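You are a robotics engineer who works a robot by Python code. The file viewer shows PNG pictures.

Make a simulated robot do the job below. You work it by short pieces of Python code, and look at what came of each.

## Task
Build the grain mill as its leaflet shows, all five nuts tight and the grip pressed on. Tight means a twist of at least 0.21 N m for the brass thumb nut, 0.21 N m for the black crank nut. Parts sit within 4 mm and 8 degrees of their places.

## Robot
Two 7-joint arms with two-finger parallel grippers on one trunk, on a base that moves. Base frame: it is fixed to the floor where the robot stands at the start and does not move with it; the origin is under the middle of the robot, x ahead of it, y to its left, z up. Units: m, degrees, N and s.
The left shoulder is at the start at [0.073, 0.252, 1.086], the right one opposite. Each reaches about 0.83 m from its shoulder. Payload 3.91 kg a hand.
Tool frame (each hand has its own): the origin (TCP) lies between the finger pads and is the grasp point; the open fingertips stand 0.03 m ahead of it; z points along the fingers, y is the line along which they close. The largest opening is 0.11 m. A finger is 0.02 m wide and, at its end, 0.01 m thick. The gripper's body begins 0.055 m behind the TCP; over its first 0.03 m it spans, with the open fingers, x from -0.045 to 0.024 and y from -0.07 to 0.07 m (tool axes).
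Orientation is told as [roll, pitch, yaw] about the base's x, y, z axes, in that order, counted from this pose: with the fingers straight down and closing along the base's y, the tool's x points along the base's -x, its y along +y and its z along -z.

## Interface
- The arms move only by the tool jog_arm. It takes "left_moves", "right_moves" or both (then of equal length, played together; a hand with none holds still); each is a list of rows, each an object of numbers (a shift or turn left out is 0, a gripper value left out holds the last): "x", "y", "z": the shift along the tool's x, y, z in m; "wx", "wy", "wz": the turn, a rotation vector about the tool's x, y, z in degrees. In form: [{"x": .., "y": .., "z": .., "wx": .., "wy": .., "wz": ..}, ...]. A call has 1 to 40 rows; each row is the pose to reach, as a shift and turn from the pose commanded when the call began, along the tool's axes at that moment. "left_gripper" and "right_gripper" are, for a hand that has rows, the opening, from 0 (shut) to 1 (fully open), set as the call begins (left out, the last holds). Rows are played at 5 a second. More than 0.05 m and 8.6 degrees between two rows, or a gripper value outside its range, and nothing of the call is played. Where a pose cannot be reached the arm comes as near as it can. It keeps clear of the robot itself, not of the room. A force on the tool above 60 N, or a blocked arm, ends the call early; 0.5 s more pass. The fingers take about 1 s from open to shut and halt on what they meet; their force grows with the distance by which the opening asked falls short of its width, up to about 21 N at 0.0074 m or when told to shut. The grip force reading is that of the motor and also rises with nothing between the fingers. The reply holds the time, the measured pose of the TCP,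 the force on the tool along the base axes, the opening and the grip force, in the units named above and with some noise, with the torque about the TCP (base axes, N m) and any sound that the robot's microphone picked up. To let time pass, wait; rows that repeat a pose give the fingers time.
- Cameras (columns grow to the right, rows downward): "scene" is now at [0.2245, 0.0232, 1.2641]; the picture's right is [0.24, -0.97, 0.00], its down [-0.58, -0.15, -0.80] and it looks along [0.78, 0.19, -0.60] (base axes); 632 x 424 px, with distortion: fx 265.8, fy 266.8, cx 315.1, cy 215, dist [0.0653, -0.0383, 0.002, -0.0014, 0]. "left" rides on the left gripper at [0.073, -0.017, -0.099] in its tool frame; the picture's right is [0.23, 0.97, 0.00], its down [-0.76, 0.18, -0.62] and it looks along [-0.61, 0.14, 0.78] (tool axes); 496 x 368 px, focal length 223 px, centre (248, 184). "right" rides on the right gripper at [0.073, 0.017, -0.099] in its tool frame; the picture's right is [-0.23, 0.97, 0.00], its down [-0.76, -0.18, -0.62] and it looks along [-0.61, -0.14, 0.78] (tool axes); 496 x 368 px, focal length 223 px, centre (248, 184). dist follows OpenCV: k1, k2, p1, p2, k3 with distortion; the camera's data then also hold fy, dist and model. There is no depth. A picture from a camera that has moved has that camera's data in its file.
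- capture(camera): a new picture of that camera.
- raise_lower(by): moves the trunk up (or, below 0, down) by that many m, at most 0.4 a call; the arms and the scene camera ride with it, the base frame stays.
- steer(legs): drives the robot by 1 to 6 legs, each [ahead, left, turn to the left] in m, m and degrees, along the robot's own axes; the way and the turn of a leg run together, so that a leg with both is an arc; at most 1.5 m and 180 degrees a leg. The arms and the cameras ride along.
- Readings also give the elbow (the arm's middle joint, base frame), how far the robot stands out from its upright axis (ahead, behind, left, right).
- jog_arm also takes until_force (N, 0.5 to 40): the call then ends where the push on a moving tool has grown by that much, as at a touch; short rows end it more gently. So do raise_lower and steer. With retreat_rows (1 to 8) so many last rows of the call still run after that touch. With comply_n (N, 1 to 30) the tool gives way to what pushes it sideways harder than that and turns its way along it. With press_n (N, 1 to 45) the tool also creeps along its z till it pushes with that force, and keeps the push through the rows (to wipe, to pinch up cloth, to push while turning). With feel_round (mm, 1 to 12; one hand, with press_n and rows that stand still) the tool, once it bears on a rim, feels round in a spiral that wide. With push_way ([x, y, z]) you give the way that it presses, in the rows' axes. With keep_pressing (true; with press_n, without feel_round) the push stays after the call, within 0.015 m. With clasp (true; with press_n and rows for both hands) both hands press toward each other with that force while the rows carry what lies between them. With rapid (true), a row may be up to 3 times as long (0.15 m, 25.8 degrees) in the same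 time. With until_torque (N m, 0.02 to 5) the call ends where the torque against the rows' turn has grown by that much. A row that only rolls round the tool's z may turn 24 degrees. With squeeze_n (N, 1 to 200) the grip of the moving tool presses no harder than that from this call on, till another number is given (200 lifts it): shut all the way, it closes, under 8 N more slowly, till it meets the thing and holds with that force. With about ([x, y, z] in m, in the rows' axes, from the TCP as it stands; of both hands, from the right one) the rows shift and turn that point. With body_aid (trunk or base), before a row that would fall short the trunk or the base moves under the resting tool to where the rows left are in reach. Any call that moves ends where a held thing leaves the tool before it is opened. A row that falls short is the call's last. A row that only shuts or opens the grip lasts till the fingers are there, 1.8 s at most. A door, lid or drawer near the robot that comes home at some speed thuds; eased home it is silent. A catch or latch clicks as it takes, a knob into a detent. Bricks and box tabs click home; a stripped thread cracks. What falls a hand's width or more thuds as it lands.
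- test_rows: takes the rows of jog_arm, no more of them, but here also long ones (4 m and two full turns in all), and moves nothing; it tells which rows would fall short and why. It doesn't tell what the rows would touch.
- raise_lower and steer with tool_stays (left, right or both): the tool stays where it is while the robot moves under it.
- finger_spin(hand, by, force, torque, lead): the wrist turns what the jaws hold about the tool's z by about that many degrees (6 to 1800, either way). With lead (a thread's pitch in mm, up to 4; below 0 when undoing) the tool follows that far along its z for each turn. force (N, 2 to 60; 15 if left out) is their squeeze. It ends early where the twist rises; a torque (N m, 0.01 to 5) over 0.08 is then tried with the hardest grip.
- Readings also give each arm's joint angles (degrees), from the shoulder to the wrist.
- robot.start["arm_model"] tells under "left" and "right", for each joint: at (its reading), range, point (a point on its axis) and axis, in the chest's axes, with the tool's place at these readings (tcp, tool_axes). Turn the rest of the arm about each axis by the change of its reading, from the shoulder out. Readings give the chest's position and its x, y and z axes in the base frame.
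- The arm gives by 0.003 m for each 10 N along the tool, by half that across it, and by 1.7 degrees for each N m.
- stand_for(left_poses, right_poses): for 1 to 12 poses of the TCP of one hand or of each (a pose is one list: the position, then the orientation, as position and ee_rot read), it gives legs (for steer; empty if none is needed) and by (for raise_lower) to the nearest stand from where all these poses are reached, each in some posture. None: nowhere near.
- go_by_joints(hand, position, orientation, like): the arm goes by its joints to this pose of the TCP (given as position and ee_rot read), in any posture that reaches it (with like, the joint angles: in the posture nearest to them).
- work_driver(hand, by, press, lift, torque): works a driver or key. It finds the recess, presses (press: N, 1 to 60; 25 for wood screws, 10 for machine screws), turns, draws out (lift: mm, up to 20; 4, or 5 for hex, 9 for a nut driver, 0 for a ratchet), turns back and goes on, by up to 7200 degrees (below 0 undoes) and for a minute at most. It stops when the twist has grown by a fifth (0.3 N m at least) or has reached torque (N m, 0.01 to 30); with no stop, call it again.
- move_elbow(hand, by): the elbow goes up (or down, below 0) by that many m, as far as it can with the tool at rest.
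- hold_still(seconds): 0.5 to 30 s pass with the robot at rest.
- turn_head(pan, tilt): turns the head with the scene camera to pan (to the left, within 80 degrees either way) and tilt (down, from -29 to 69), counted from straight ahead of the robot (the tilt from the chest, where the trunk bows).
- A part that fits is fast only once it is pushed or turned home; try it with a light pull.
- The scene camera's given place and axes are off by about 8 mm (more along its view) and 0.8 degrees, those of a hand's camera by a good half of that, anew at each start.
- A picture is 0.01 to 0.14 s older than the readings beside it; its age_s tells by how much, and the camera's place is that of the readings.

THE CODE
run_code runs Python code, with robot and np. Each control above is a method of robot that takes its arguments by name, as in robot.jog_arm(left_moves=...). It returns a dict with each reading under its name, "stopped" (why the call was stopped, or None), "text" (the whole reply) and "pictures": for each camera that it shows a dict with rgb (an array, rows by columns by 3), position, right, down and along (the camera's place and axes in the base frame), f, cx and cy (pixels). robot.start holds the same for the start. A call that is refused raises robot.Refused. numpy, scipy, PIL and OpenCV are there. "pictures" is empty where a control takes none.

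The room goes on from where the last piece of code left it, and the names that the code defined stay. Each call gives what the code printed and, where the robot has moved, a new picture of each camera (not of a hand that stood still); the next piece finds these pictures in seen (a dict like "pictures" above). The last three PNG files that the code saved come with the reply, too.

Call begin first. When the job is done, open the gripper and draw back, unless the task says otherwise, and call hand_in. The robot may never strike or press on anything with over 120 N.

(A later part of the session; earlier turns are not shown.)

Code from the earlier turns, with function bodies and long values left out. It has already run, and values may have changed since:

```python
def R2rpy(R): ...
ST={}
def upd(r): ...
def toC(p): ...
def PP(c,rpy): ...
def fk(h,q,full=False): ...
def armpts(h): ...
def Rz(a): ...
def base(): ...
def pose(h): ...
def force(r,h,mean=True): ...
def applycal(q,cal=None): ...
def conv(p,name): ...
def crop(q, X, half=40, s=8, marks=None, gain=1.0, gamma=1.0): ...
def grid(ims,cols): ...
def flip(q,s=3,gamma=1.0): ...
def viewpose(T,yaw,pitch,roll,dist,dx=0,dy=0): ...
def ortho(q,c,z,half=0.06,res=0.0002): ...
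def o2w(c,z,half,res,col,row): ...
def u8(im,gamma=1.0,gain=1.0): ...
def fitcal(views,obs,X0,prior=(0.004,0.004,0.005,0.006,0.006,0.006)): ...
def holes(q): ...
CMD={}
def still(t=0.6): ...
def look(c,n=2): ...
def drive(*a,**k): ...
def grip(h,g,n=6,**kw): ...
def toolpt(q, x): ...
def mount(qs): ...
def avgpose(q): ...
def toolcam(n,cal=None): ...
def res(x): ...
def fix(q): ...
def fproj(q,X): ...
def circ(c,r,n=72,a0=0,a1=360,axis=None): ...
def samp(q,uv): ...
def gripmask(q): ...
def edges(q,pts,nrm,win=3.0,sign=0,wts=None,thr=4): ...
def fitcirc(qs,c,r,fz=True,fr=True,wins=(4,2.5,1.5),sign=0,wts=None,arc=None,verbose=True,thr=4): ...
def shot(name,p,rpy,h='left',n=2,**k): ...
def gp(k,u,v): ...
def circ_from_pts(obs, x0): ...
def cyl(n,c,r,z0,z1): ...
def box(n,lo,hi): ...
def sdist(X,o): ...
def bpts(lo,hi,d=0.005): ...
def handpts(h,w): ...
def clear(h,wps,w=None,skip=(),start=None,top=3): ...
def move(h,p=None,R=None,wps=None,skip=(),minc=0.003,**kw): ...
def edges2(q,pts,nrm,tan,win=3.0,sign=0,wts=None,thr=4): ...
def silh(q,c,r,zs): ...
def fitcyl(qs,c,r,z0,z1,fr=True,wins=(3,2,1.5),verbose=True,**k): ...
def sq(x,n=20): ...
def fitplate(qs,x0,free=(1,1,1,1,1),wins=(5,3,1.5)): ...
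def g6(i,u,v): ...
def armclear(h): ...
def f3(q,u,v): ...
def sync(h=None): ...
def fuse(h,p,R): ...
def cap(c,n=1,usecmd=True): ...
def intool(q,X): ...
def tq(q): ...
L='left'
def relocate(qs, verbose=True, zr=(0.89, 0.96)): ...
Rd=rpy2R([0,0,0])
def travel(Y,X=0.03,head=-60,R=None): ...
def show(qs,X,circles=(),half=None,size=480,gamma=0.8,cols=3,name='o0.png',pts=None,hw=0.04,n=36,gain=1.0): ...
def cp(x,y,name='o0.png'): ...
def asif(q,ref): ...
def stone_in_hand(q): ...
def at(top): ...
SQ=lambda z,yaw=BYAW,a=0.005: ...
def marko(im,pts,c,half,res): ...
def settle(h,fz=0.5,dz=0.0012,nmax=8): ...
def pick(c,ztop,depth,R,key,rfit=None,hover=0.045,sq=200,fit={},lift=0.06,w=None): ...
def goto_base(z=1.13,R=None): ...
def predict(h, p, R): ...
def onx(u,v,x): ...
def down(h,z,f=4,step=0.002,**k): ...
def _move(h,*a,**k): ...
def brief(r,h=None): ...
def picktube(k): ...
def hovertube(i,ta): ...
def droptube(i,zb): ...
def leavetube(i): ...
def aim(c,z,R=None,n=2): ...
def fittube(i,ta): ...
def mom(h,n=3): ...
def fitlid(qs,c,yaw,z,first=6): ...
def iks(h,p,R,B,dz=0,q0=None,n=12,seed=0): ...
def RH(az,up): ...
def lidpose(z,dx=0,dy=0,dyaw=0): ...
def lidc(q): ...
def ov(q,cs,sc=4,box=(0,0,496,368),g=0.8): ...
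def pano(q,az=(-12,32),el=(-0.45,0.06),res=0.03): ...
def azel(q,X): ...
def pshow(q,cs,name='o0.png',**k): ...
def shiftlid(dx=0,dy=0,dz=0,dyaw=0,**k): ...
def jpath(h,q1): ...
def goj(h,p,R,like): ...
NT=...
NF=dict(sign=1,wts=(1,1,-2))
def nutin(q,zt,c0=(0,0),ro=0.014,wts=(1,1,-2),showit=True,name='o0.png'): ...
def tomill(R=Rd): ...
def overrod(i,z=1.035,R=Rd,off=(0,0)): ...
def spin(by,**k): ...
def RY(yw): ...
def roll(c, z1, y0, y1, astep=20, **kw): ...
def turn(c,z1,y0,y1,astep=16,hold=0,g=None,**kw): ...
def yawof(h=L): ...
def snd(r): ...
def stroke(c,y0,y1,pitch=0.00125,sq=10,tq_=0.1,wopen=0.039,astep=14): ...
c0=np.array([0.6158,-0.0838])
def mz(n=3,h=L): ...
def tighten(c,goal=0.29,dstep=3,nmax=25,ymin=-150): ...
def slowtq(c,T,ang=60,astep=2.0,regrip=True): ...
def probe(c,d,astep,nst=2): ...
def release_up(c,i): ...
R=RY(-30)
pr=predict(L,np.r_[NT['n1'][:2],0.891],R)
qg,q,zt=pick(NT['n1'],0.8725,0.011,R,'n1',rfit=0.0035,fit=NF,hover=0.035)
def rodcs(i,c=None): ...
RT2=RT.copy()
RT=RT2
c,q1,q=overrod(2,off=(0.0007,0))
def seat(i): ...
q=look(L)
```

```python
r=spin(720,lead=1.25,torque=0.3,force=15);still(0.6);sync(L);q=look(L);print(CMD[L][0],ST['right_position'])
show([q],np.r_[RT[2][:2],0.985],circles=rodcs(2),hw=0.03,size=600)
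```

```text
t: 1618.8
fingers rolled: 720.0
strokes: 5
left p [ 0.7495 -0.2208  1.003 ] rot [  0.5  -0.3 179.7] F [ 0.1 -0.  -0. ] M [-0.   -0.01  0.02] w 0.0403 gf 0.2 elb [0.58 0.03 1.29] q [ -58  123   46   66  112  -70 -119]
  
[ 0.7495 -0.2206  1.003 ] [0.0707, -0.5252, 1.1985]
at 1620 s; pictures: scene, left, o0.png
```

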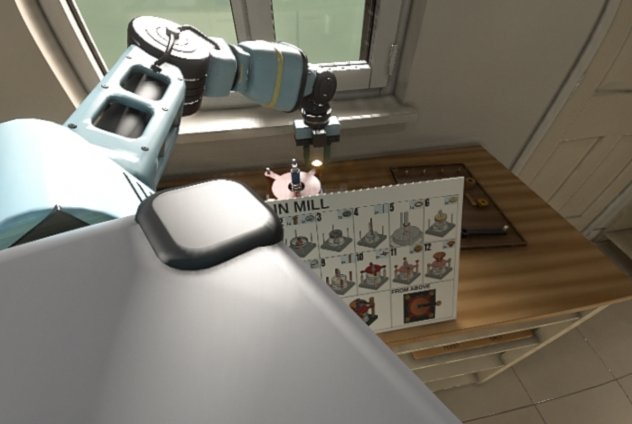

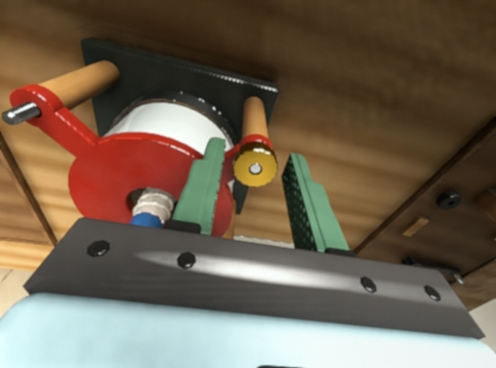

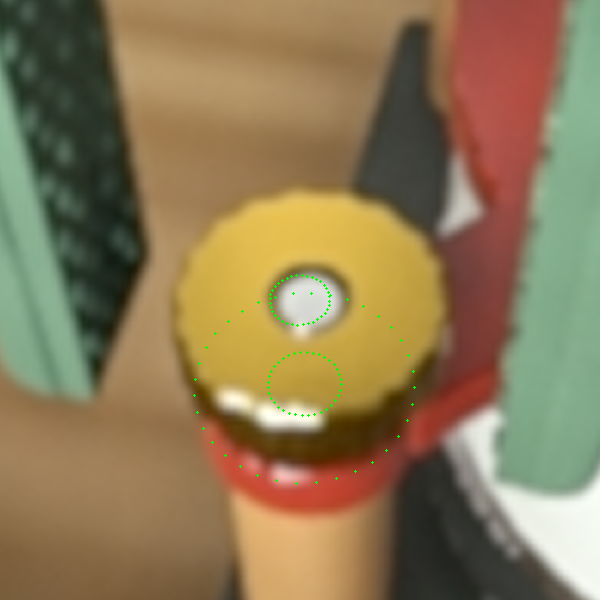

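```python
c2=np.array([0.7498,-0.2213])
move(L,[c2[0],c2[1],1.0045],RY(180),skip='all',quiet=True)
r=spin(1260,lead=1.25,torque=0.3,force=15);still(0.6);sync(L);q=look(L);print(CMD[L][0],ST['right_position'])
show([q],np.r_[RT[2][:2],0.985],circles=rodcs(2),hw=0.03,size=600)
```

```text
t: 1672.1
fingers rolled: 676.0
strokes: 6
stopped: it turns too hard, or the strokes slip, at about 0.22 N m
left p [ 0.7497 -0.2215  1.0013] rot [   0.6    0.1 -155.4] F [ 0.2  0.2 -0. ] M [-0.01  0.02 -0.02] w 0.0407 gf 0.2 elb [0.59 0.02 1.29] q [-57 123  43  67 113 -68 -94]
STOPPED: it turns too hard, or the strokes slip, at about 0.22 N m
  
[ 0.7495 -0.2216  1.0012] [0.0707, -0.5252, 1.1985]
at 1673 s; pictures: scene, left, o0.png
```

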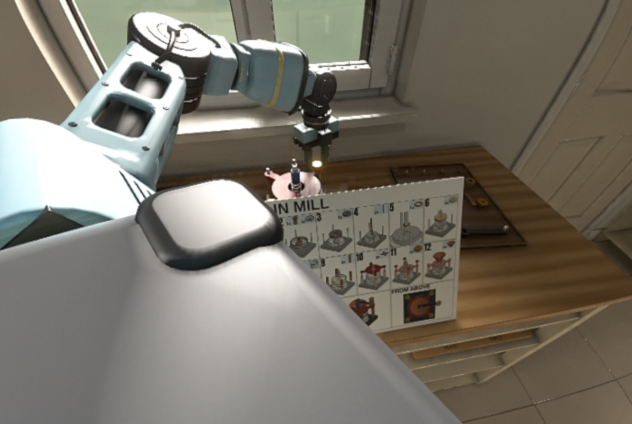

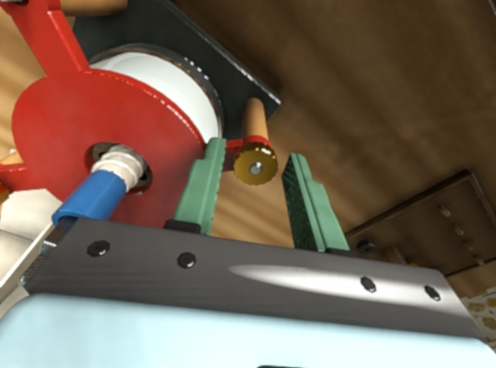

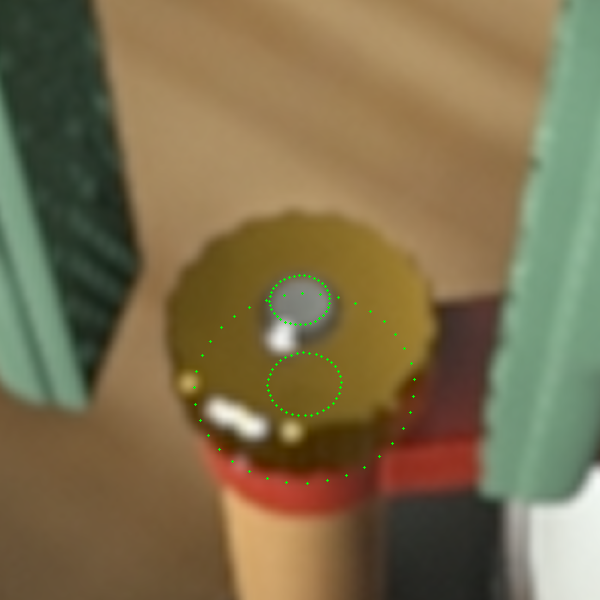

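```python
def yawnow():
    y=R2rpy(CMD[L][1])[2];return y-360 if y>100 else y
def backto(c,z,y1=30):
    y=yawnow()
    while abs(y-y1)>0.5:
        y2=y+np.clip(y1-y,-160,160);turn(c,z,y,y2,astep=20);y=y2
    still(0.5)
def finish(c,d=6,n=16,astep=3,goal=0.29):
    grip(L,0.0,n=2,squeeze_n=200);print('w',ST['left_gripper_width'],force(ST,L).round(1));hist=[]
    for i in range(n):
        y=yawnow();z=CMD[L][0][2]
        r=upd(robot.jog_arm(left_moves=roll(c,z,y,y-d,astep)));CMD[L]=(np.r_[c[:2],z],RY(y-d))
        hist.append((round(y-d),r['left_moment'][2],r['left_gripper_width'],round(force(r,L,False)[2],1)))
        if snd(r): print(snd(r));break
        if len(hist)>=4 and np.mean([h[1] for h in hist[-4:]])>=goal: break
    print(hist);return hist
backto(c2,1.0015,20)
h=finish(c2)
```

```text
w 0.0263 [ 0.6 -0.5 -0.2]
[(14, 0.1, 0.0263, np.float64(-0.1)), (8, 0.22, 0.0264, np.float64(-1.2)), (2, 0.2, 0.0264, np.float64(0.2)), (-4, 0.18, 0.027, np.float64(-0.2)), (-10, 0.11, 0.0272, np.float64(0.6)), (-16, 0.06, 0.027, np.float64(0.0)), (-22, -0.05, 0.0267, np.float64(2.0)), (-28, -0.12, 0.0256, np.float64(1.3)), (-34, 0.29, 0.0255, np.float64(0.9)), (-40, 0.29, 0.0254, np.float64(-0.4)), (-46, 0.31, 0.0254, np.float64(-0.5)), (-52, 0.29, 0.0254, np.float64(-0.5))]
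at 1687 s; pictures: scene, left
```

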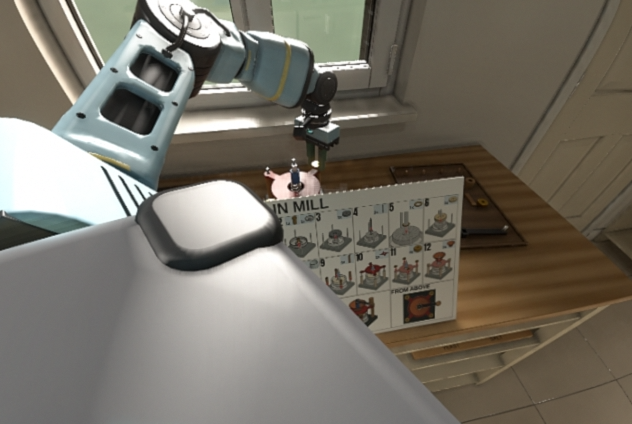

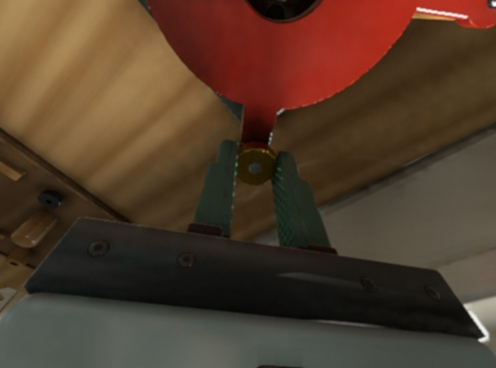

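```python
def totheend(c,d=3,n=25,wlim=0.0259,tmax=0.42):
    hist=[]
    for i in range(n):
        y=yawnow();z=CMD[L][0][2]
        r=upd(robot.jog_arm(left_moves=roll(c,z,y,y-d,3)));CMD[L]=(np.r_[c[:2],z],RY(y-d))
        hist.append((round(y-d),r['left_moment'][2],r['left_gripper_width']))
        if snd(r): print(snd(r));break
        if r['left_gripper_width']>=wlim or (len(hist)>2 and np.mean([h[1] for h in hist[-3:]])>tmax): break
    print(hist,'rest',[still(0.5)['left_moment'][2] for i in range(3)]);return hist
h=totheend(c2)
```

```text
[(-55, 0.31, 0.0254), (-58, 0.35, 0.0254), (-61, 0.37, 0.0254), (-64, 0.39, 0.0254), (-67, 0.4, 0.0254), (-70, 0.35, 0.0254), (-73, 0.35, 0.0254), (-76, 0.38, 0.0255), (-79, 0.37, 0.0255), (-82, 0.33, 0.0255), (-85, 0.37, 0.0258), (-88, 0.33, 0.026)] rest [0.29, 0.28, 0.24]
at 1694 s; pictures: scene, left
```

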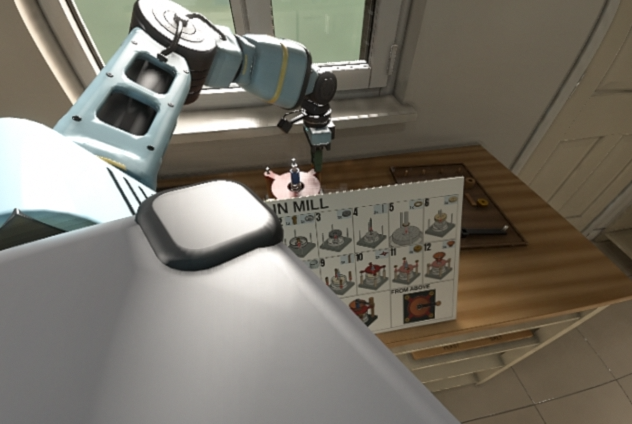

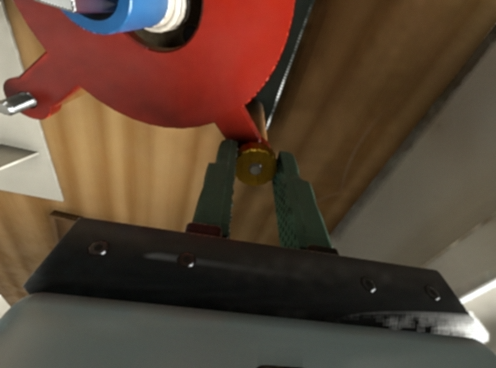

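```python
release_up(c2,2);print(ST['left_joint angles'])
r=travel(-0.74,R=Rd);brief(r,L)
R=RY(60)
move(L,[0.64,-0.70,1.05],R,quiet=True,grip=0.38);print(armclear(L),ST['left_joint angles'])
pr=predict(L,np.r_[NT['n3'][:2],0.891],R);print(pr);assert min(pr[0])>0.03
qg,q,zt=pick(NT['n3'],0.8725,0.011,R,'n3',rfit=0.0035,fit=NF,hover=0.035)
print(zt);h,o=nutin(q,zt)
```

```text
[-30.2, 131.0, 20.2, 74.0, 127.9, -73.5, 60.9]
base [  0.0225  -0.7418 -60.4   ] stopped None [0.475, 0.28, 0.587, 0.628] [0.1825, -0.7164, 1.2459]
['stops so far: 1']
left p [ 0.6439 -0.8577  1.219 ] rot [0.  0.2 0.1] F [0.6 0.4 0.2] M [ 0.02 -0.06  0.  ] w 0.0401 gf 0.1 elb [ 0.52 -0.57  1.43] q [ -5 127  14  93 125 -83  71]
[0.182, 0.201, 0.19] [24.7, 120.8, -39.7, 114.4, 111.4, -57.3, 124.1]
([0.111, 0.11, 0.105], array([ 16., 102., -46., 112.,  86., -47., 138.]), array([ 0.55, -0.48,  1.29]))
circle [ 0.6197 -0.6948  0.8725] D 0.007 n [60] med 0.07
hover offset mm [-0.13 -0.81]
clear [('counter', 0.0025), ('blockB', 0.0113), ('holder', 0.0286)]
left p [ 0.6197 -0.6938  0.8911] rot [ 0.   0.1 59.9] F [ 0.  -0.2  0.1] M [0.02 0.01 0.  ] w 0.0263 gf 20.7 elb [ 0.55 -0.48  1.3 ] q [ 12 103 -43 112  87 -46 138]
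w 0.0263 [-0.1 -0.3 -0.6] [0.153, 0.161, 0.144]
-0.019115068751336173
circle [-0.0006  0.0001 -0.0191] D 0.0073 n [60] med 0.09
circle [-0.0016 -0.0001 -0.0191] D 0.028 n [60] med 0.2
at 1718 s; pictures: scene, right, left, o0.png
```

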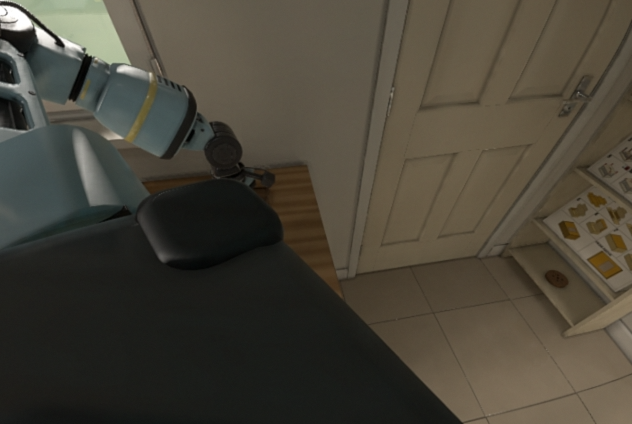

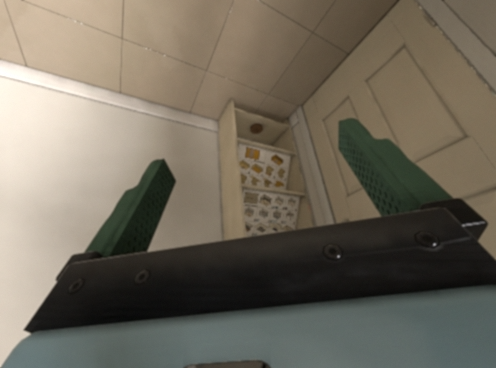

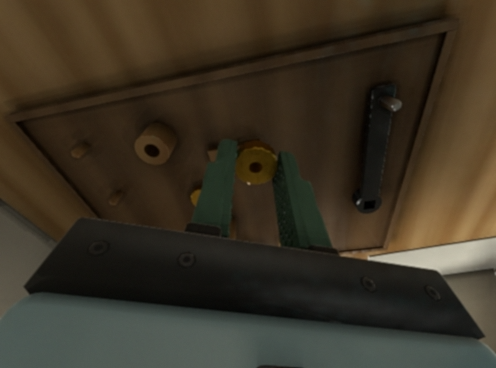

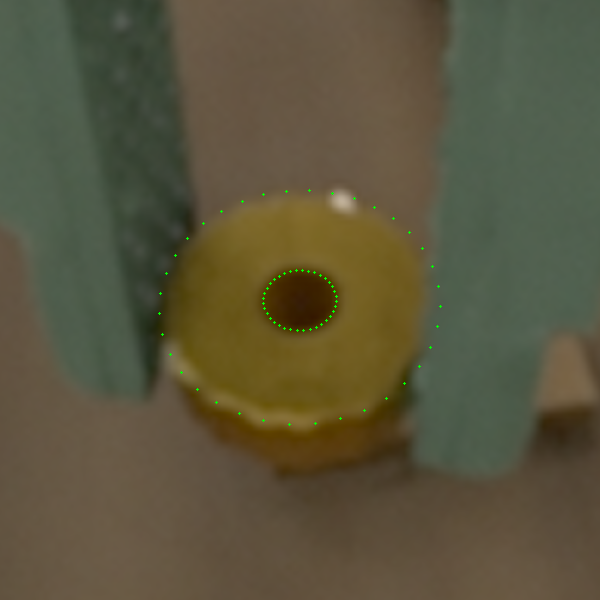

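```python
tomill();print(ST['left_joint angles'])
c,q1,q=overrod(1,off=(-0.0009,0));print(ST['left_joint angles'],armclear(L))
show([q1,q],np.r_[RT[1][:2],0.985],circles=rodcs(1),hw=0.03,size=700)
```

```text
base [  0.024  -0.049 -60.5  ] stopped None [0.41, 0.28, 0.629, 0.628] [0.0384, -0.0389, 1.246]
['stops so far: 1']
[38.5, 123.1, -25.0, 104.8, 119.9, -87.8, 59.7]
arm [0.166, 0.233, 0.189] ([0.143, 0.192, 0.087], array([-34., 131.,  15., 100., 117., -51.,  84.]))
aim: cmd err [-0.03  0.22] picture pose err [ 0.02 -0.04]
[-29.4, 130.4, 15.4, 100.9, 117.8, -55.3, 82.7] [0.153, 0.206, 0.106]
at 1733 s; pictures: scene, right, left, o0.png
```

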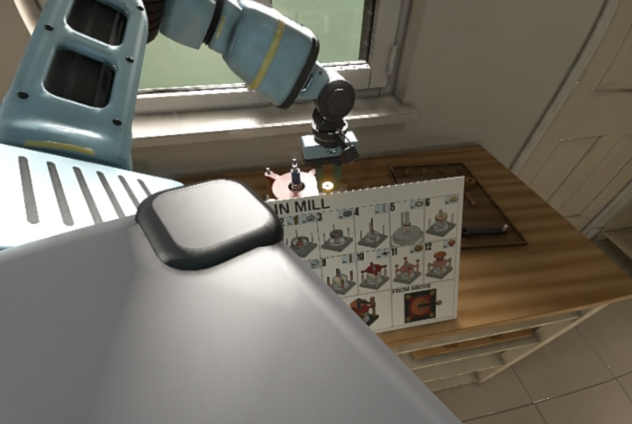

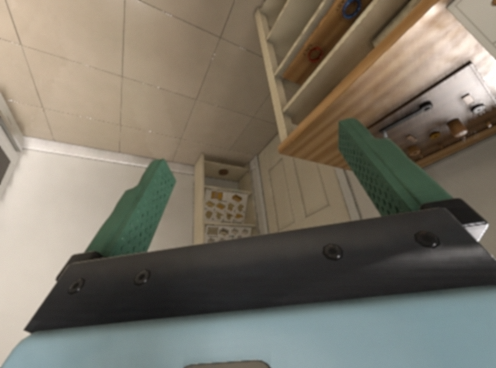

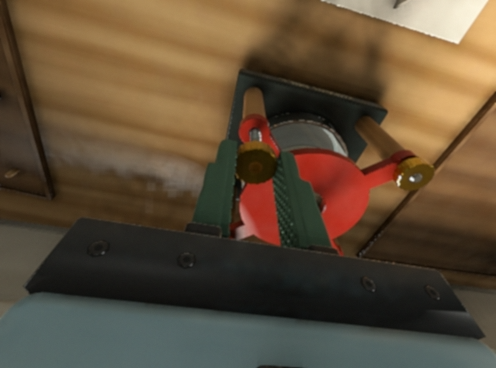

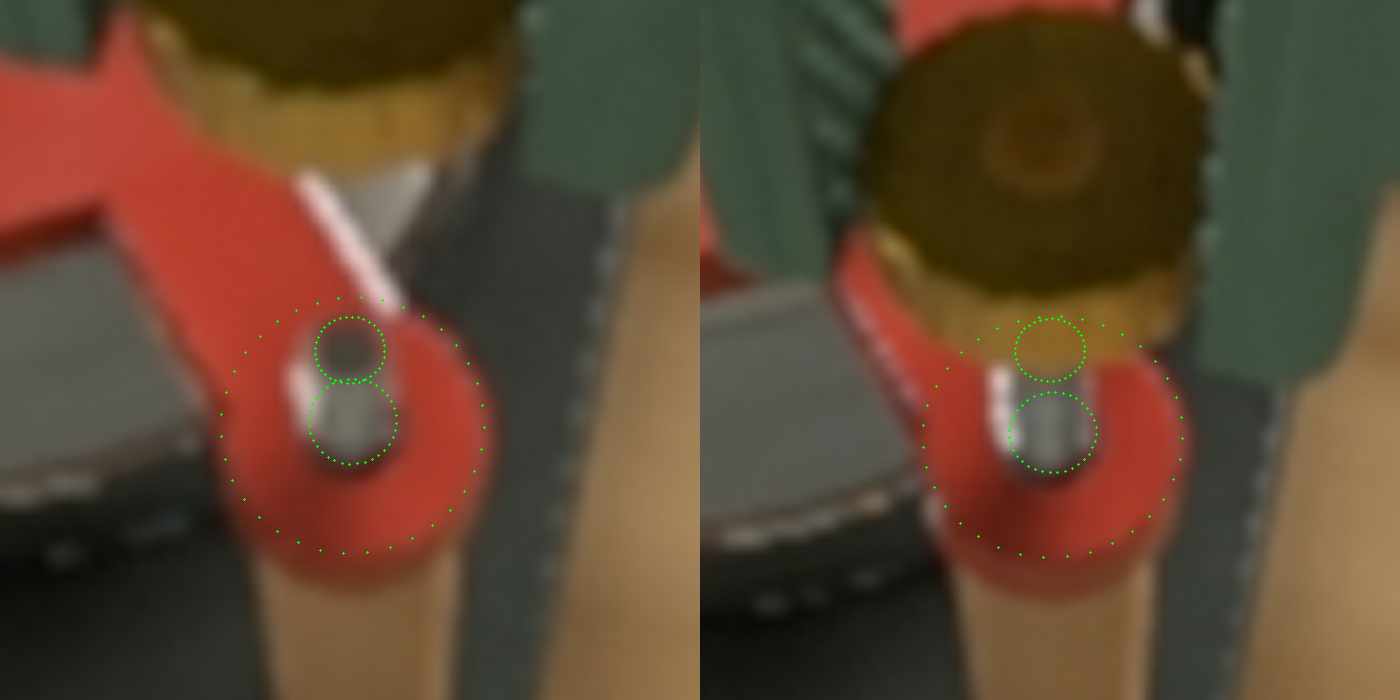

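```python
ok=seat(1);print(ok);assert ok and pose(L)[0][2]<1.0085
q0_=look(L)
r=spin(720,lead=1.25,torque=0.3,force=15);still(0.6);sync(L);q=look(L);print(CMD[L][0],ST['right_position'],armclear(L))
show([q0_,q],np.r_[RT[1][:2],0.985],circles=rodcs(1),hw=0.03,size=600)
```

```text
[ 0.6155 -0.2207  1.0092] [-3.3  0.3  0.5]
1.0101 [-2.9  1.1 -0.2]
1.0081 [-1.6  0.4  0.6]
1.0081 [-2.6  1.   2.8]
True
t: 1776.5
fingers rolled: 720.0
strokes: 5
left p [ 0.6156 -0.2194  1.0051] rot [  0.7  -0.3 179.3] F [ 0.  -0.2 -0.1] M [0.01 0.01 0.  ] w 0.0404 gf 0.0 elb [0.58 0.06 1.33] q [-42 120  32 100 105 -62 -92]
  
[ 0.6149 -0.2198  1.005 ] [0.0678, -0.5224, 1.199] [0.127, 0.164, 0.089]
at 1778 s; pictures: scene, left, o0.png
```

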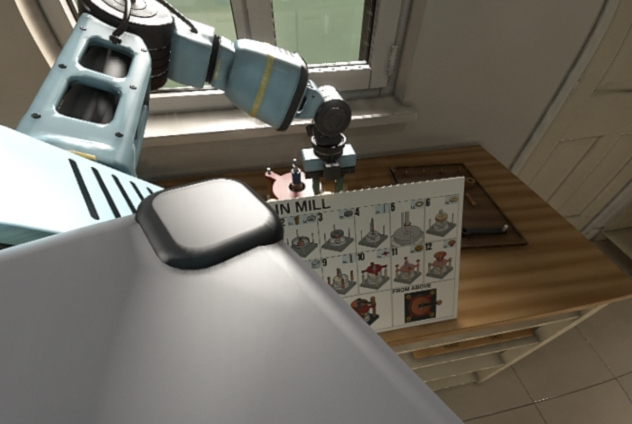

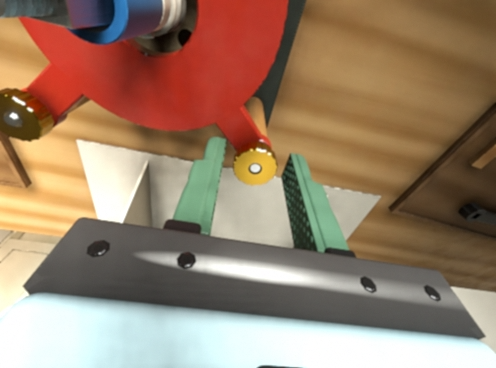

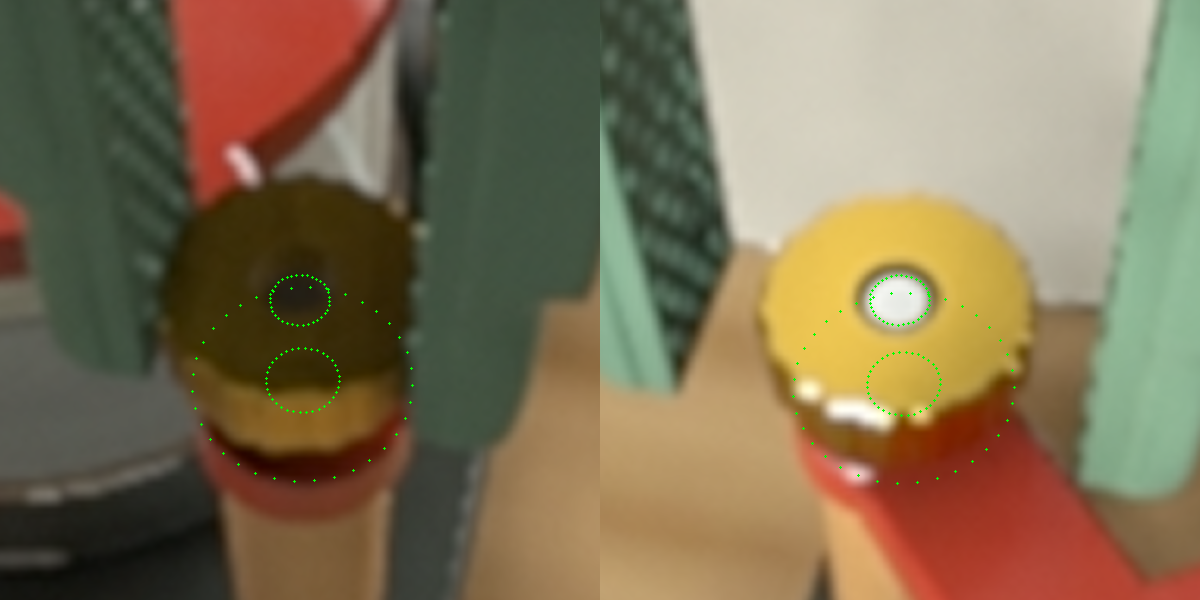

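```python
c1=np.array([0.6141,-0.2199])
move(L,[c1[0],c1[1],1.0045],RY(180),skip='all',quiet=True)
r=spin(1260,lead=1.25,torque=0.3,force=15);still(0.6);sync(L);assert r['stopped']
backto(c1,1.0015,40);q=look(L);print(CMD[L][0])
show([q],np.r_[RT[1][:2],0.985],circles=rodcs(1),hw=0.03,size=600)
h=finish(c1,n=18,goal=0.27)
if h[-1][2]<0.0259: totheend(c1)
```

```text
t: 1840.8
fingers rolled: 882.0
strokes: 7
stopped: the twist at the wrist rose to the torque asked for
left p [ 0.6147 -0.2197  1.0011] rot [  -0.2    0.4 -167.8] F [0.1 0.1 0. ] M [-0.01  0.01  0.04] w 0.0407 gf 0.1 elb [0.58 0.05 1.33] q [-42 122  30 100 105 -61 -79]
STOPPED: the twist at the wrist rose to the torque asked for
  
[ 0.6136 -0.2201  1.0019]
w 0.0272 [ 0.2 -0.4  0. ]
[(34, 0.15, 0.0273, np.float64(0.3)), (28, 0.11, 0.0272, np.float64(-0.1)), (22, -0.02, 0.0265, np.float64(-0.3)), (16, -0.07, 0.0255, np.float64(0.7)), (10, 0.29, 0.0253, np.float64(0.2)), (4, 0.35, 0.0252, np.float64(0.0)), (-2, 0.34, 0.0252, np.float64(-0.2)), (-8, 0.44, 0.0253, np.float64(-0.5))]
[(-11, 0.42, 0.0253), (-14, 0.41, 0.0253), (-17, 0.34, 0.0256), (-20, 0.33, 0.0261)] rest [0.19, 0.22, 0.12]
at 1856 s; pictures: scene, left, o0.png
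```

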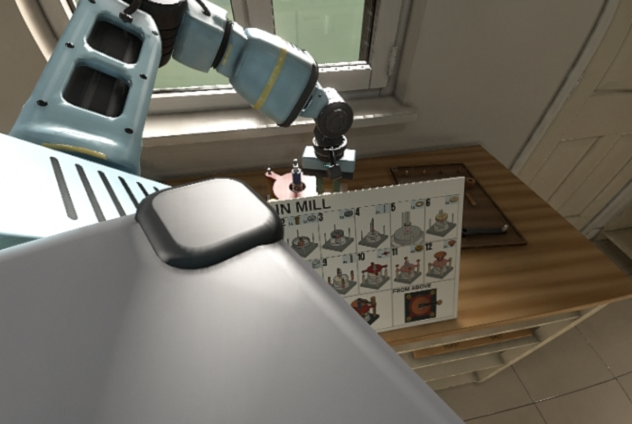

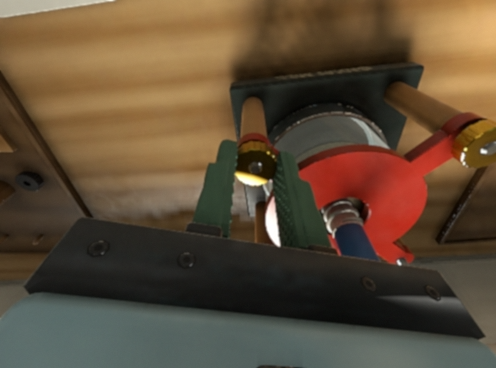

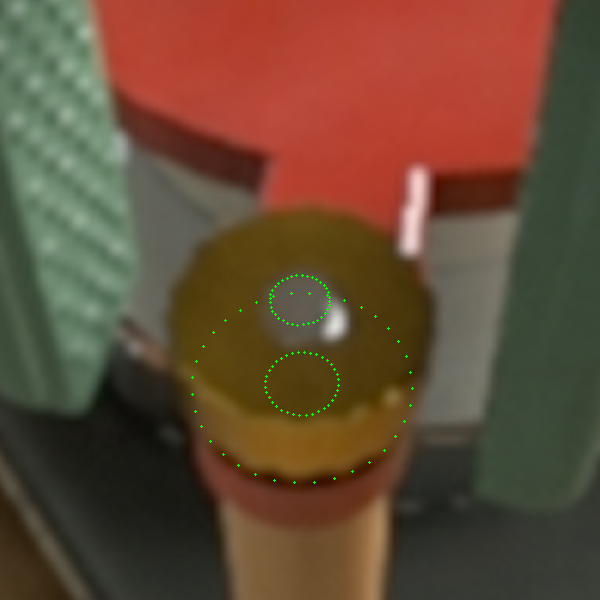

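```python
release_up(c1,1);print(ST['left_joint angles'])
r=travel(-0.74,R=Rd);brief(r,L)
R=RY(80)
move(L,[0.68,-0.68,1.05],R,quiet=True,grip=0.38);print(armclear(L),ST['left_joint angles'])
pr=predict(L,np.r_[NT['n4'][:2],0.891],R);print(pr);assert min(pr[0])>0.03
qg,q,zt=pick(NT['n4'],0.8725,0.011,R,'n4',rfit=0.0035,fit=NF,hover=0.035)
print(zt);h,o=nutin(q,zt)
```

```text
[-21.8, 129.3, 18.7, 92.8, 123.2, -69.9, 75.4]
base [  0.0285  -0.7381 -60.6   ] stopped None [0.474, 0.28, 0.591, 0.628] [0.1916, -0.7113, 1.2464]
['stops so far: 1']
left p [ 0.6516 -0.8617  1.2201] rot [-0.1  0.1 -0. ] F [-0.2 -0.8  0.2] M [0. 0. 0.] w 0.0399 gf 0.0 elb [ 0.54 -0.58  1.43] q [ -6 126  16  93 124 -84  72]
[0.174, 0.196, 0.189] [26.4, 119.9, -43.7, 108.3, 113.3, -58.1, 137.0]
([0.122, 0.127, 0.117], array([ 18., 105., -55.,  99., 103., -41., 135.]), array([ 0.55, -0.48,  1.31]))
circle [ 0.6927 -0.6313  0.8725] D 0.0071 n [60] med 0.09
hover offset mm [0.18 0.03]
clear [('counter', 0.0025), ('grip', 0.0234), ('blockB', 0.0255)]
left p [ 0.694  -0.6323  0.8906] rot [-0.   0.1 79.9] F [-0.3 -0.1  0.1] M [ 0.02  0.01 -0.01] w 0.0272 gf 21.2 elb [ 0.55 -0.48  1.31] q [ 21 105 -57  99 102 -42 135]
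w 0.0272 [-0.2 -0.1 -0.6] [0.148, 0.159, 0.141]
-0.019006981850298477
circle [-0.0005  0.     -0.019 ] D 0.0071 n [60] med 0.09
circle [-0.0012  0.     -0.019 ] D 0.028 n [60] med 0.21
at 1879 s; pictures: scene, right, left, o0.png
```

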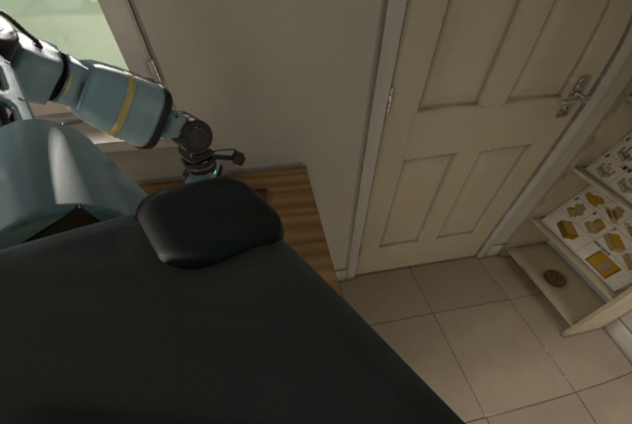

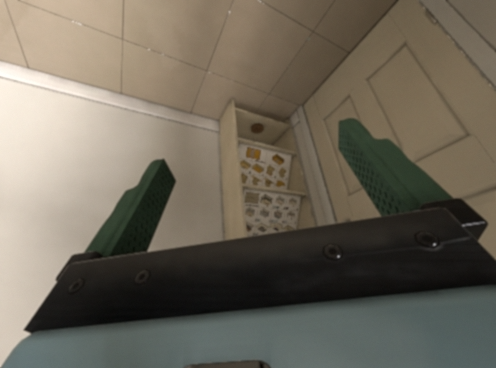

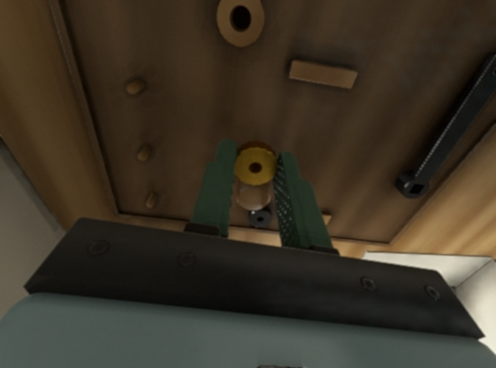

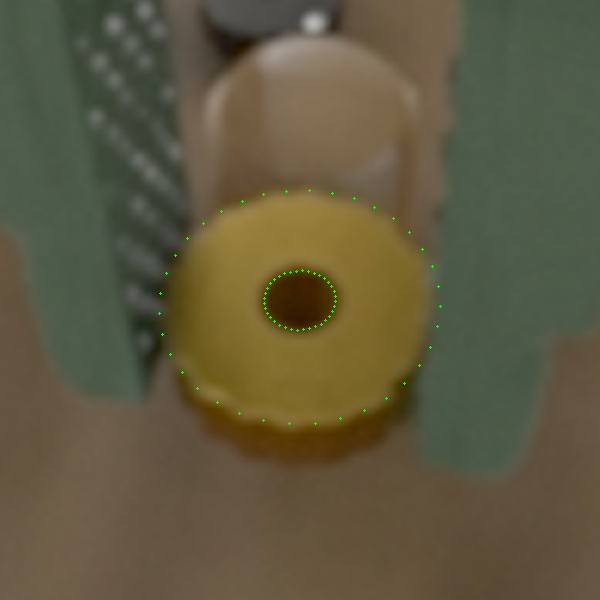

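```python
tomill();print(ST['left_joint angles'])
c,q1,q=overrod(3,off=(-0.0005,0));print(ST['left_joint angles'],armclear(L))
show([q1,q],np.r_[RT[3][:2],0.985],circles=rodcs(3),hw=0.03,size=700)
```

```text
base [  0.038   -0.0493 -60.9   ] stopped None [0.411, 0.28, 0.64, 0.628] [0.046, -0.0404, 1.2472]
['stops so far: 1']
[50.8, 129.6, -39.6, 108.0, 120.4, -87.1, 52.1]
arm [0.155, 0.221, 0.215] ([0.136, 0.188, 0.166], array([-20., 107.,   6.,  86., 108., -65.,  59.]))
aim: cmd err [0.32 0.2 ] picture pose err [0.58 0.35]
aim: cmd err [0.11 0.12] picture pose err [0.45 0.3 ]
[-12.6, 106.7, 4.5, 86.7, 107.5, -70.4, 59.2] [0.141, 0.197, 0.177]
at 1894 s; pictures: scene, right, left, o0.png
```

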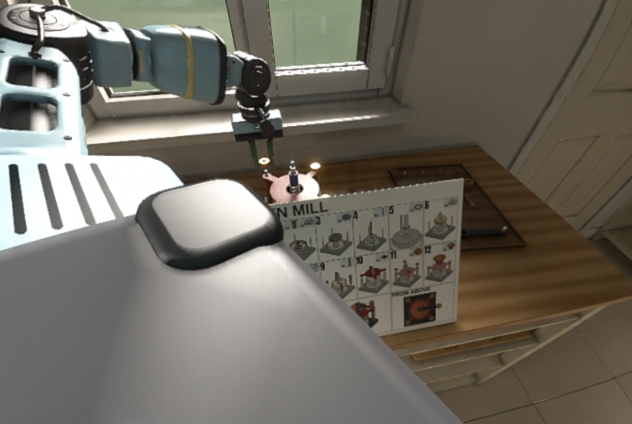

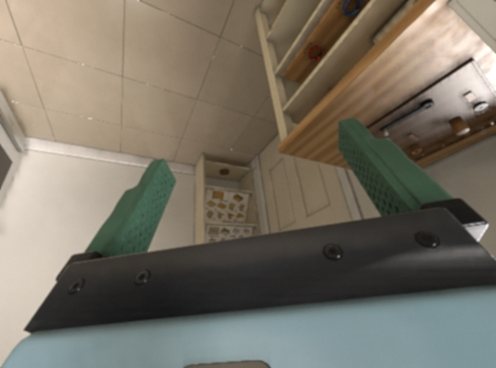

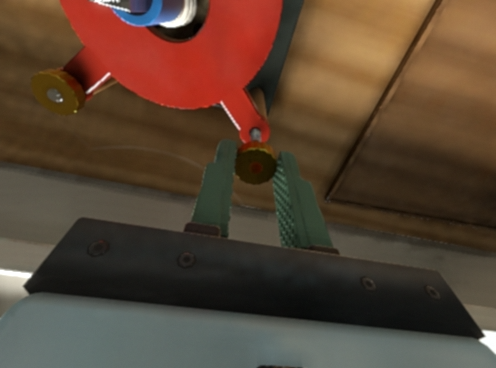

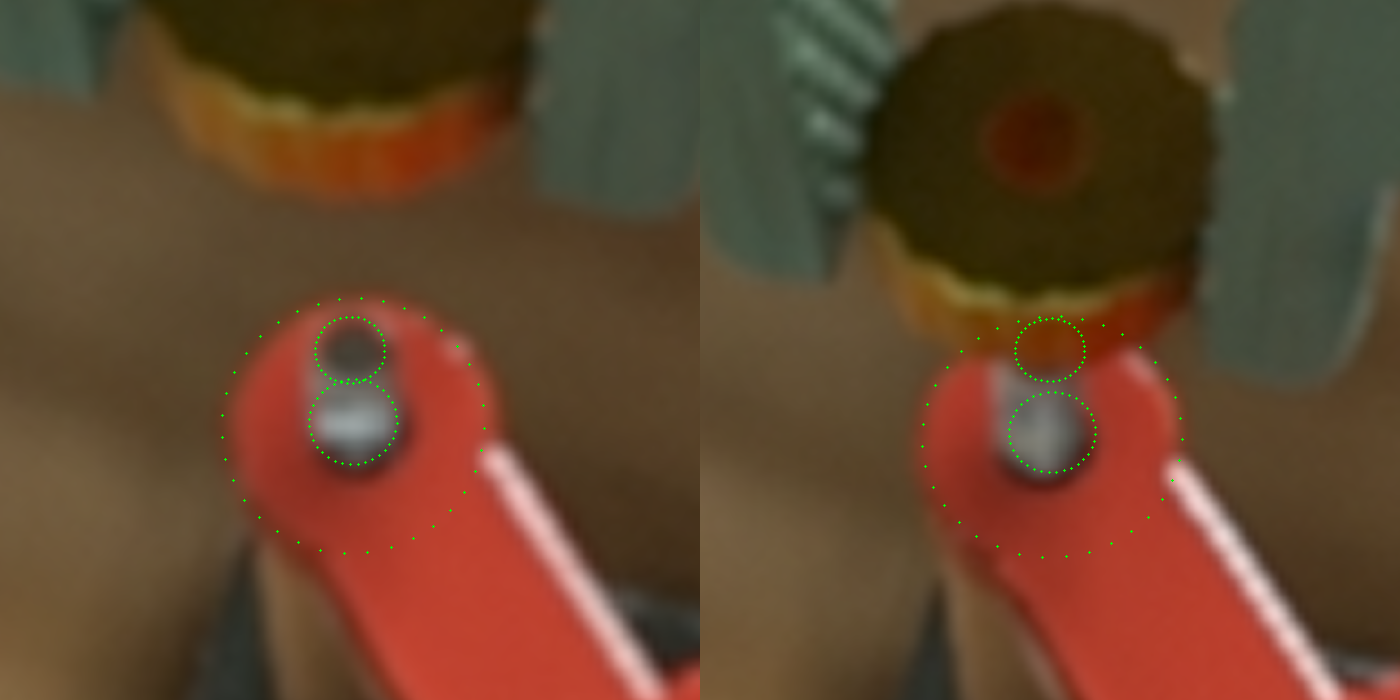

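```python
ok=seat(3);print(ok);assert ok and pose(L)[0][2]<1.0092
q0_=look(L)
r=spin(720,lead=1.25,torque=0.3,force=15);still(0.6);sync(L);q=look(L);print(CMD[L][0],ST['right_position'],armclear(L))
show([q0_,q],np.r_[RT[3][:2],0.985],circles=rodcs(3),hw=0.03,size=600)
```

```text
[ 0.753  -0.0863  1.0093] [-0.7  0.7 -0.2]
1.0094 [-0.4  0.2  0.1]
1.0083 [-0.7 -0.  -0.3]
1.0078 [-1.   0.2 -0.4]
1.0078 [-1.   0.2 -0.1]
1.0078 [-0.4  0.1  2.6]
True
t: 1940.4
fingers rolled: 720.0
strokes: 5
left p [ 0.752  -0.0852  1.0044] rot [  0.4  -0.2 179.5] F [-0.  -0.4  0.1] M [ 0.02 -0.01  0.  ] w 0.0423 gf 0.1 elb [0.58 0.16 1.28] q [ -24  101   17   86  101  -72 -120]
  
[ 0.7519 -0.0853  1.0045] [0.0736, -0.5218, 1.1998] [0.13, 0.178, 0.159]
at 1942 s; pictures: scene, left, o0.png
```

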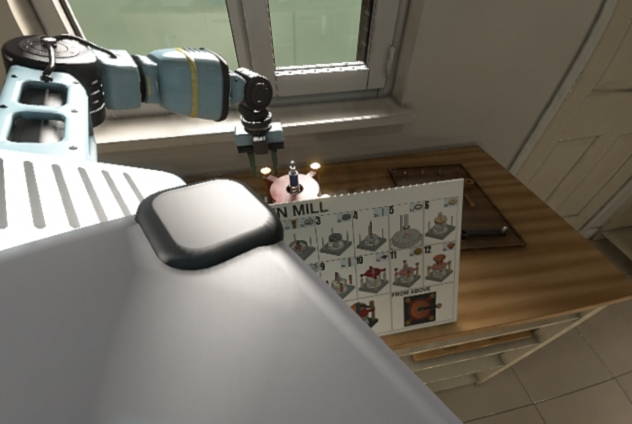

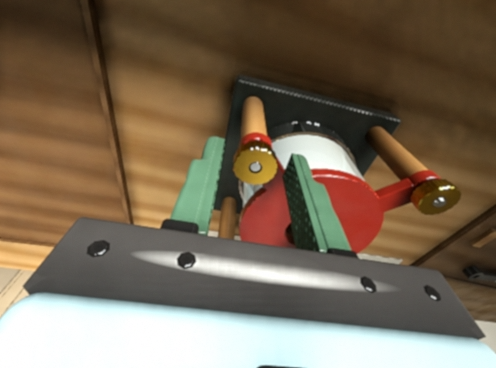

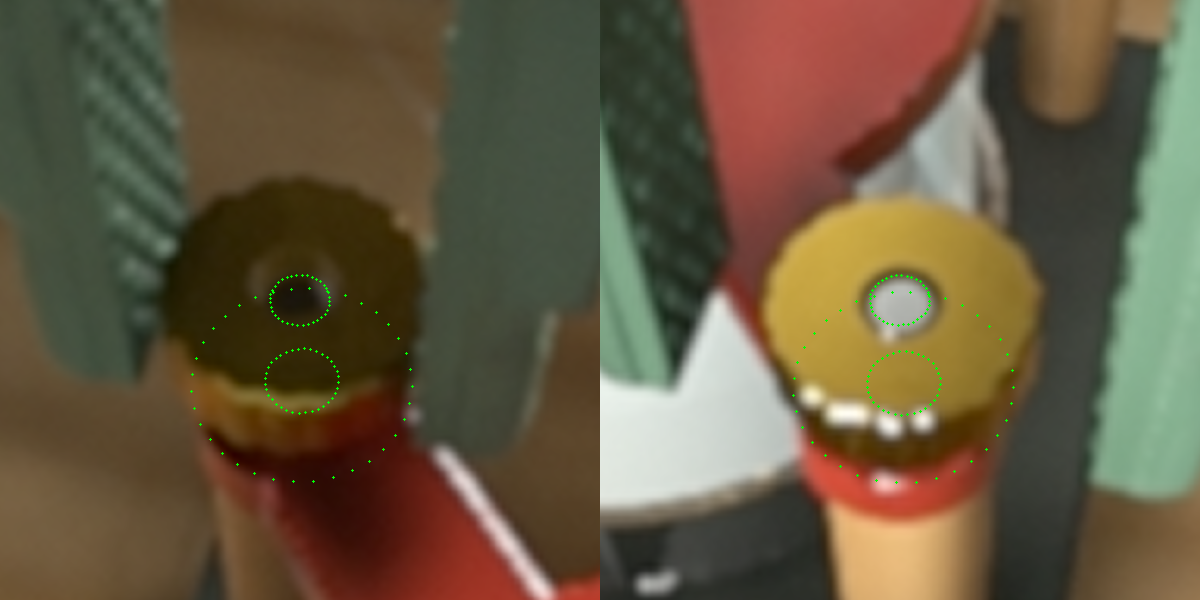

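```python
c3=np.array([0.7519,-0.0855])
move(L,[c3[0],c3[1],1.0045],RY(180),skip='all',quiet=True)
r=spin(1260,lead=1.25,torque=0.3,force=15);still(0.6);sync(L);assert r['stopped']
backto(c3,1.0015,40);q=look(L);print(CMD[L][0])
show([q],np.r_[RT[3][:2],0.985],circles=rodcs(3),hw=0.03,size=600)
h=finish(c3,n=18,goal=0.27)
if h[-1][2]<0.0259: totheend(c3)
```

```text
t: 2005.5
fingers rolled: 814.0
strokes: 7
stopped: it turns too hard, or the strokes slip, at about 0.28 N m
left p [ 0.7538 -0.0855  1.0023] rot [  -0.1   -0.1 -133.2] F [0.1 0.  0.1] M [0.   0.02 0.03] w 0.0423 gf 0.0 elb [0.58 0.15 1.29] q [-24 102  16  86 102 -71 -73]
STOPPED: it turns too hard, or the strokes slip, at about 0.28 N m
  
[ 0.7511 -0.086   1.001 ]
w 0.0262 [ 0.4 -0.5 -0.1]
[(34, 0.17, 0.0266, np.float64(0.3)), (28, 0.2, 0.027, np.float64(0.2)), (22, 0.1, 0.0271, np.float64(0.3)), (16, 0.08, 0.0272, np.float64(0.7)), (10, 0.02, 0.0266, np.float64(-0.7)), (4, -0.08, 0.0255, np.float64(-0.5)), (-2, 0.32, 0.0255, np.float64(0.8)), (-8, 0.34, 0.0254, np.float64(-0.8)), (-14, 0.37, 0.0254, np.float64(0.6)), (-20, 0.32, 0.0254, np.float64(0.1))]
[(-23, 0.33, 0.0255), (-26, 0.41, 0.0255), (-29, 0.43, 0.0255), (-32, 0.38, 0.0255), (-35, 0.34, 0.0254), (-38, 0.29, 0.0261)] rest [0.16, 0.16, 0.14]
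at 2022 s; pictures: scene, left, o0.png
```

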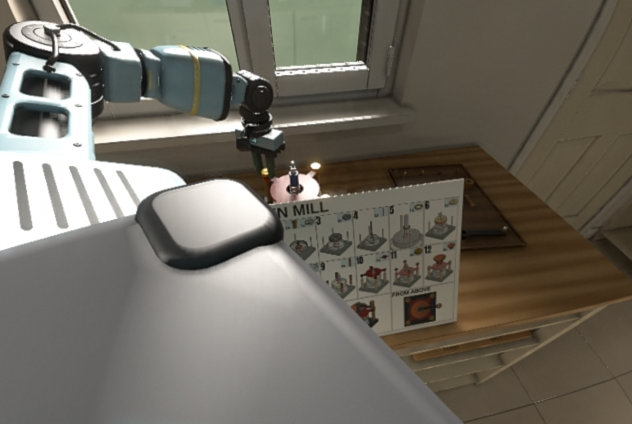

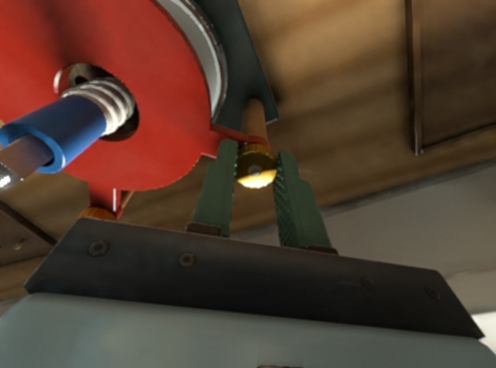

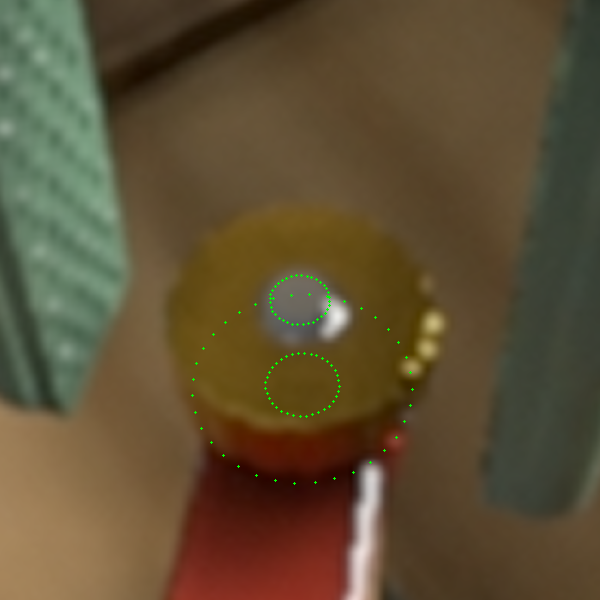

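```python
release_up(c3,3)
def recheck(c,i,y):
    move(L,[c[0]+(0.02 if i<2 else 0),c[1],1.11],RY(y),quiet=True)
    move(L,[c[0],c[1],1.05],RY(y),quiet=True);look(L);aim(c,1.025,RY(y))
    r=move(L,[c[0],c[1],1.0015],RY(y),skip='all',quiet=True,step=0.003,until_force=3);assert not r['stopped'];q=look(L)
    r=grip(L,0.0,n=2,squeeze_n=200);print('w',ST['left_gripper_width'],'Mz',mz(2),force(ST,L).round(1))
    return q
q=recheck(c0,0,8)
h=totheend(c0)
```

```text
aim: cmd err [-0.07  0.27] picture pose err [-0.27  0.73]
w 0.0253 Mz 0.065 [ 0.1  2.8 -0. ]
[(5, 0.37, 0.0257), (2, 0.3, 0.026)] rest [0.2, 0.13, 0.14]
at 2037 s; pictures: scene, left
```

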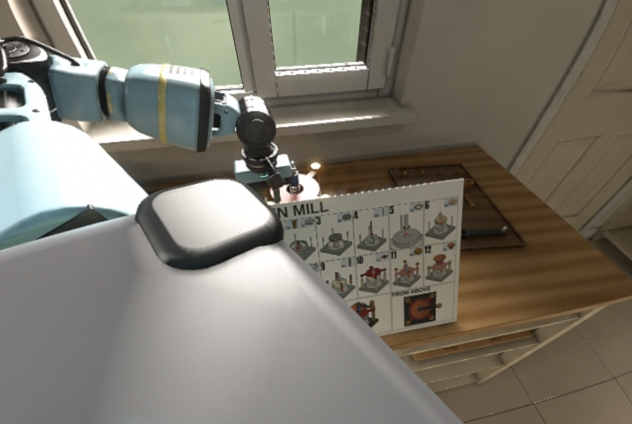

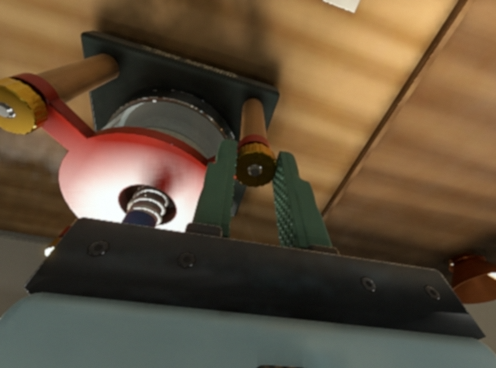

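```python
release_up(c0,0)
r=travel(0.25,R=Rd);brief(r,L)
upd(robot.turn_head(pan=60,tilt=40))
HC=np.array([0.7861,0.364,0.9138])
def RT_(az,al):
    u=np.array([np.cos(np.radians(az)),np.sin(np.radians(az)),0]);a=np.radians(al)
    z=np.sin(a)*u+np.cos(a)*np.array([0,0,-1.]);y=-np.cos(a)*u+np.sin(a)*np.array([0,0,-1.]);return np.stack([np.cross(y,z),y,z],1)
print(RT_(-90,0),R2rpy(RT_(-90,45)))
move(L,[0.72,0.33,1.1],Rd,quiet=True,grip=1.0)
h0=shot('h0',[0.77,0.365,0.99],[0,0,0]);print(ST['left_joint angles'])
h1=shot('h1',[0.69,0.36,0.94],[0,0,0]);print(ST['left_joint angles'])
show([h0,h1],HC-[0,0,0.025],circles=[(HC,0.05625)],hw=0.08,size=750)
```

```text
base [  0.0313   0.2528 -60.    ] stopped None [0.411, 0.28, 0.631, 0.628] [-0.0272, 0.2467, 1.246]
['stops so far: 1']
left p [0.639  0.2234 1.2193] rot [ 0.  -0.2  0.7] F [-0.6 -0.7  0.5] M [ 0.02  0.01 -0.01] w 0.0399 gf 0.0 elb [0.53 0.51 1.37] q [ 24 112  -1 105 114 -95  74]
[[-1. -0.  0.]
 [-0.  1.  0.]
 [-0. -0. -1.]] [-45.   0.   0.]
[42.6, 102.6, -56.2, 83.1, 104.7, -67.4, 41.5]
[39.5, 108.4, -65.9, 102.4, 101.1, -51.1, 53.9]
at 2053 s; pictures: scene, right, left, o0.png
```

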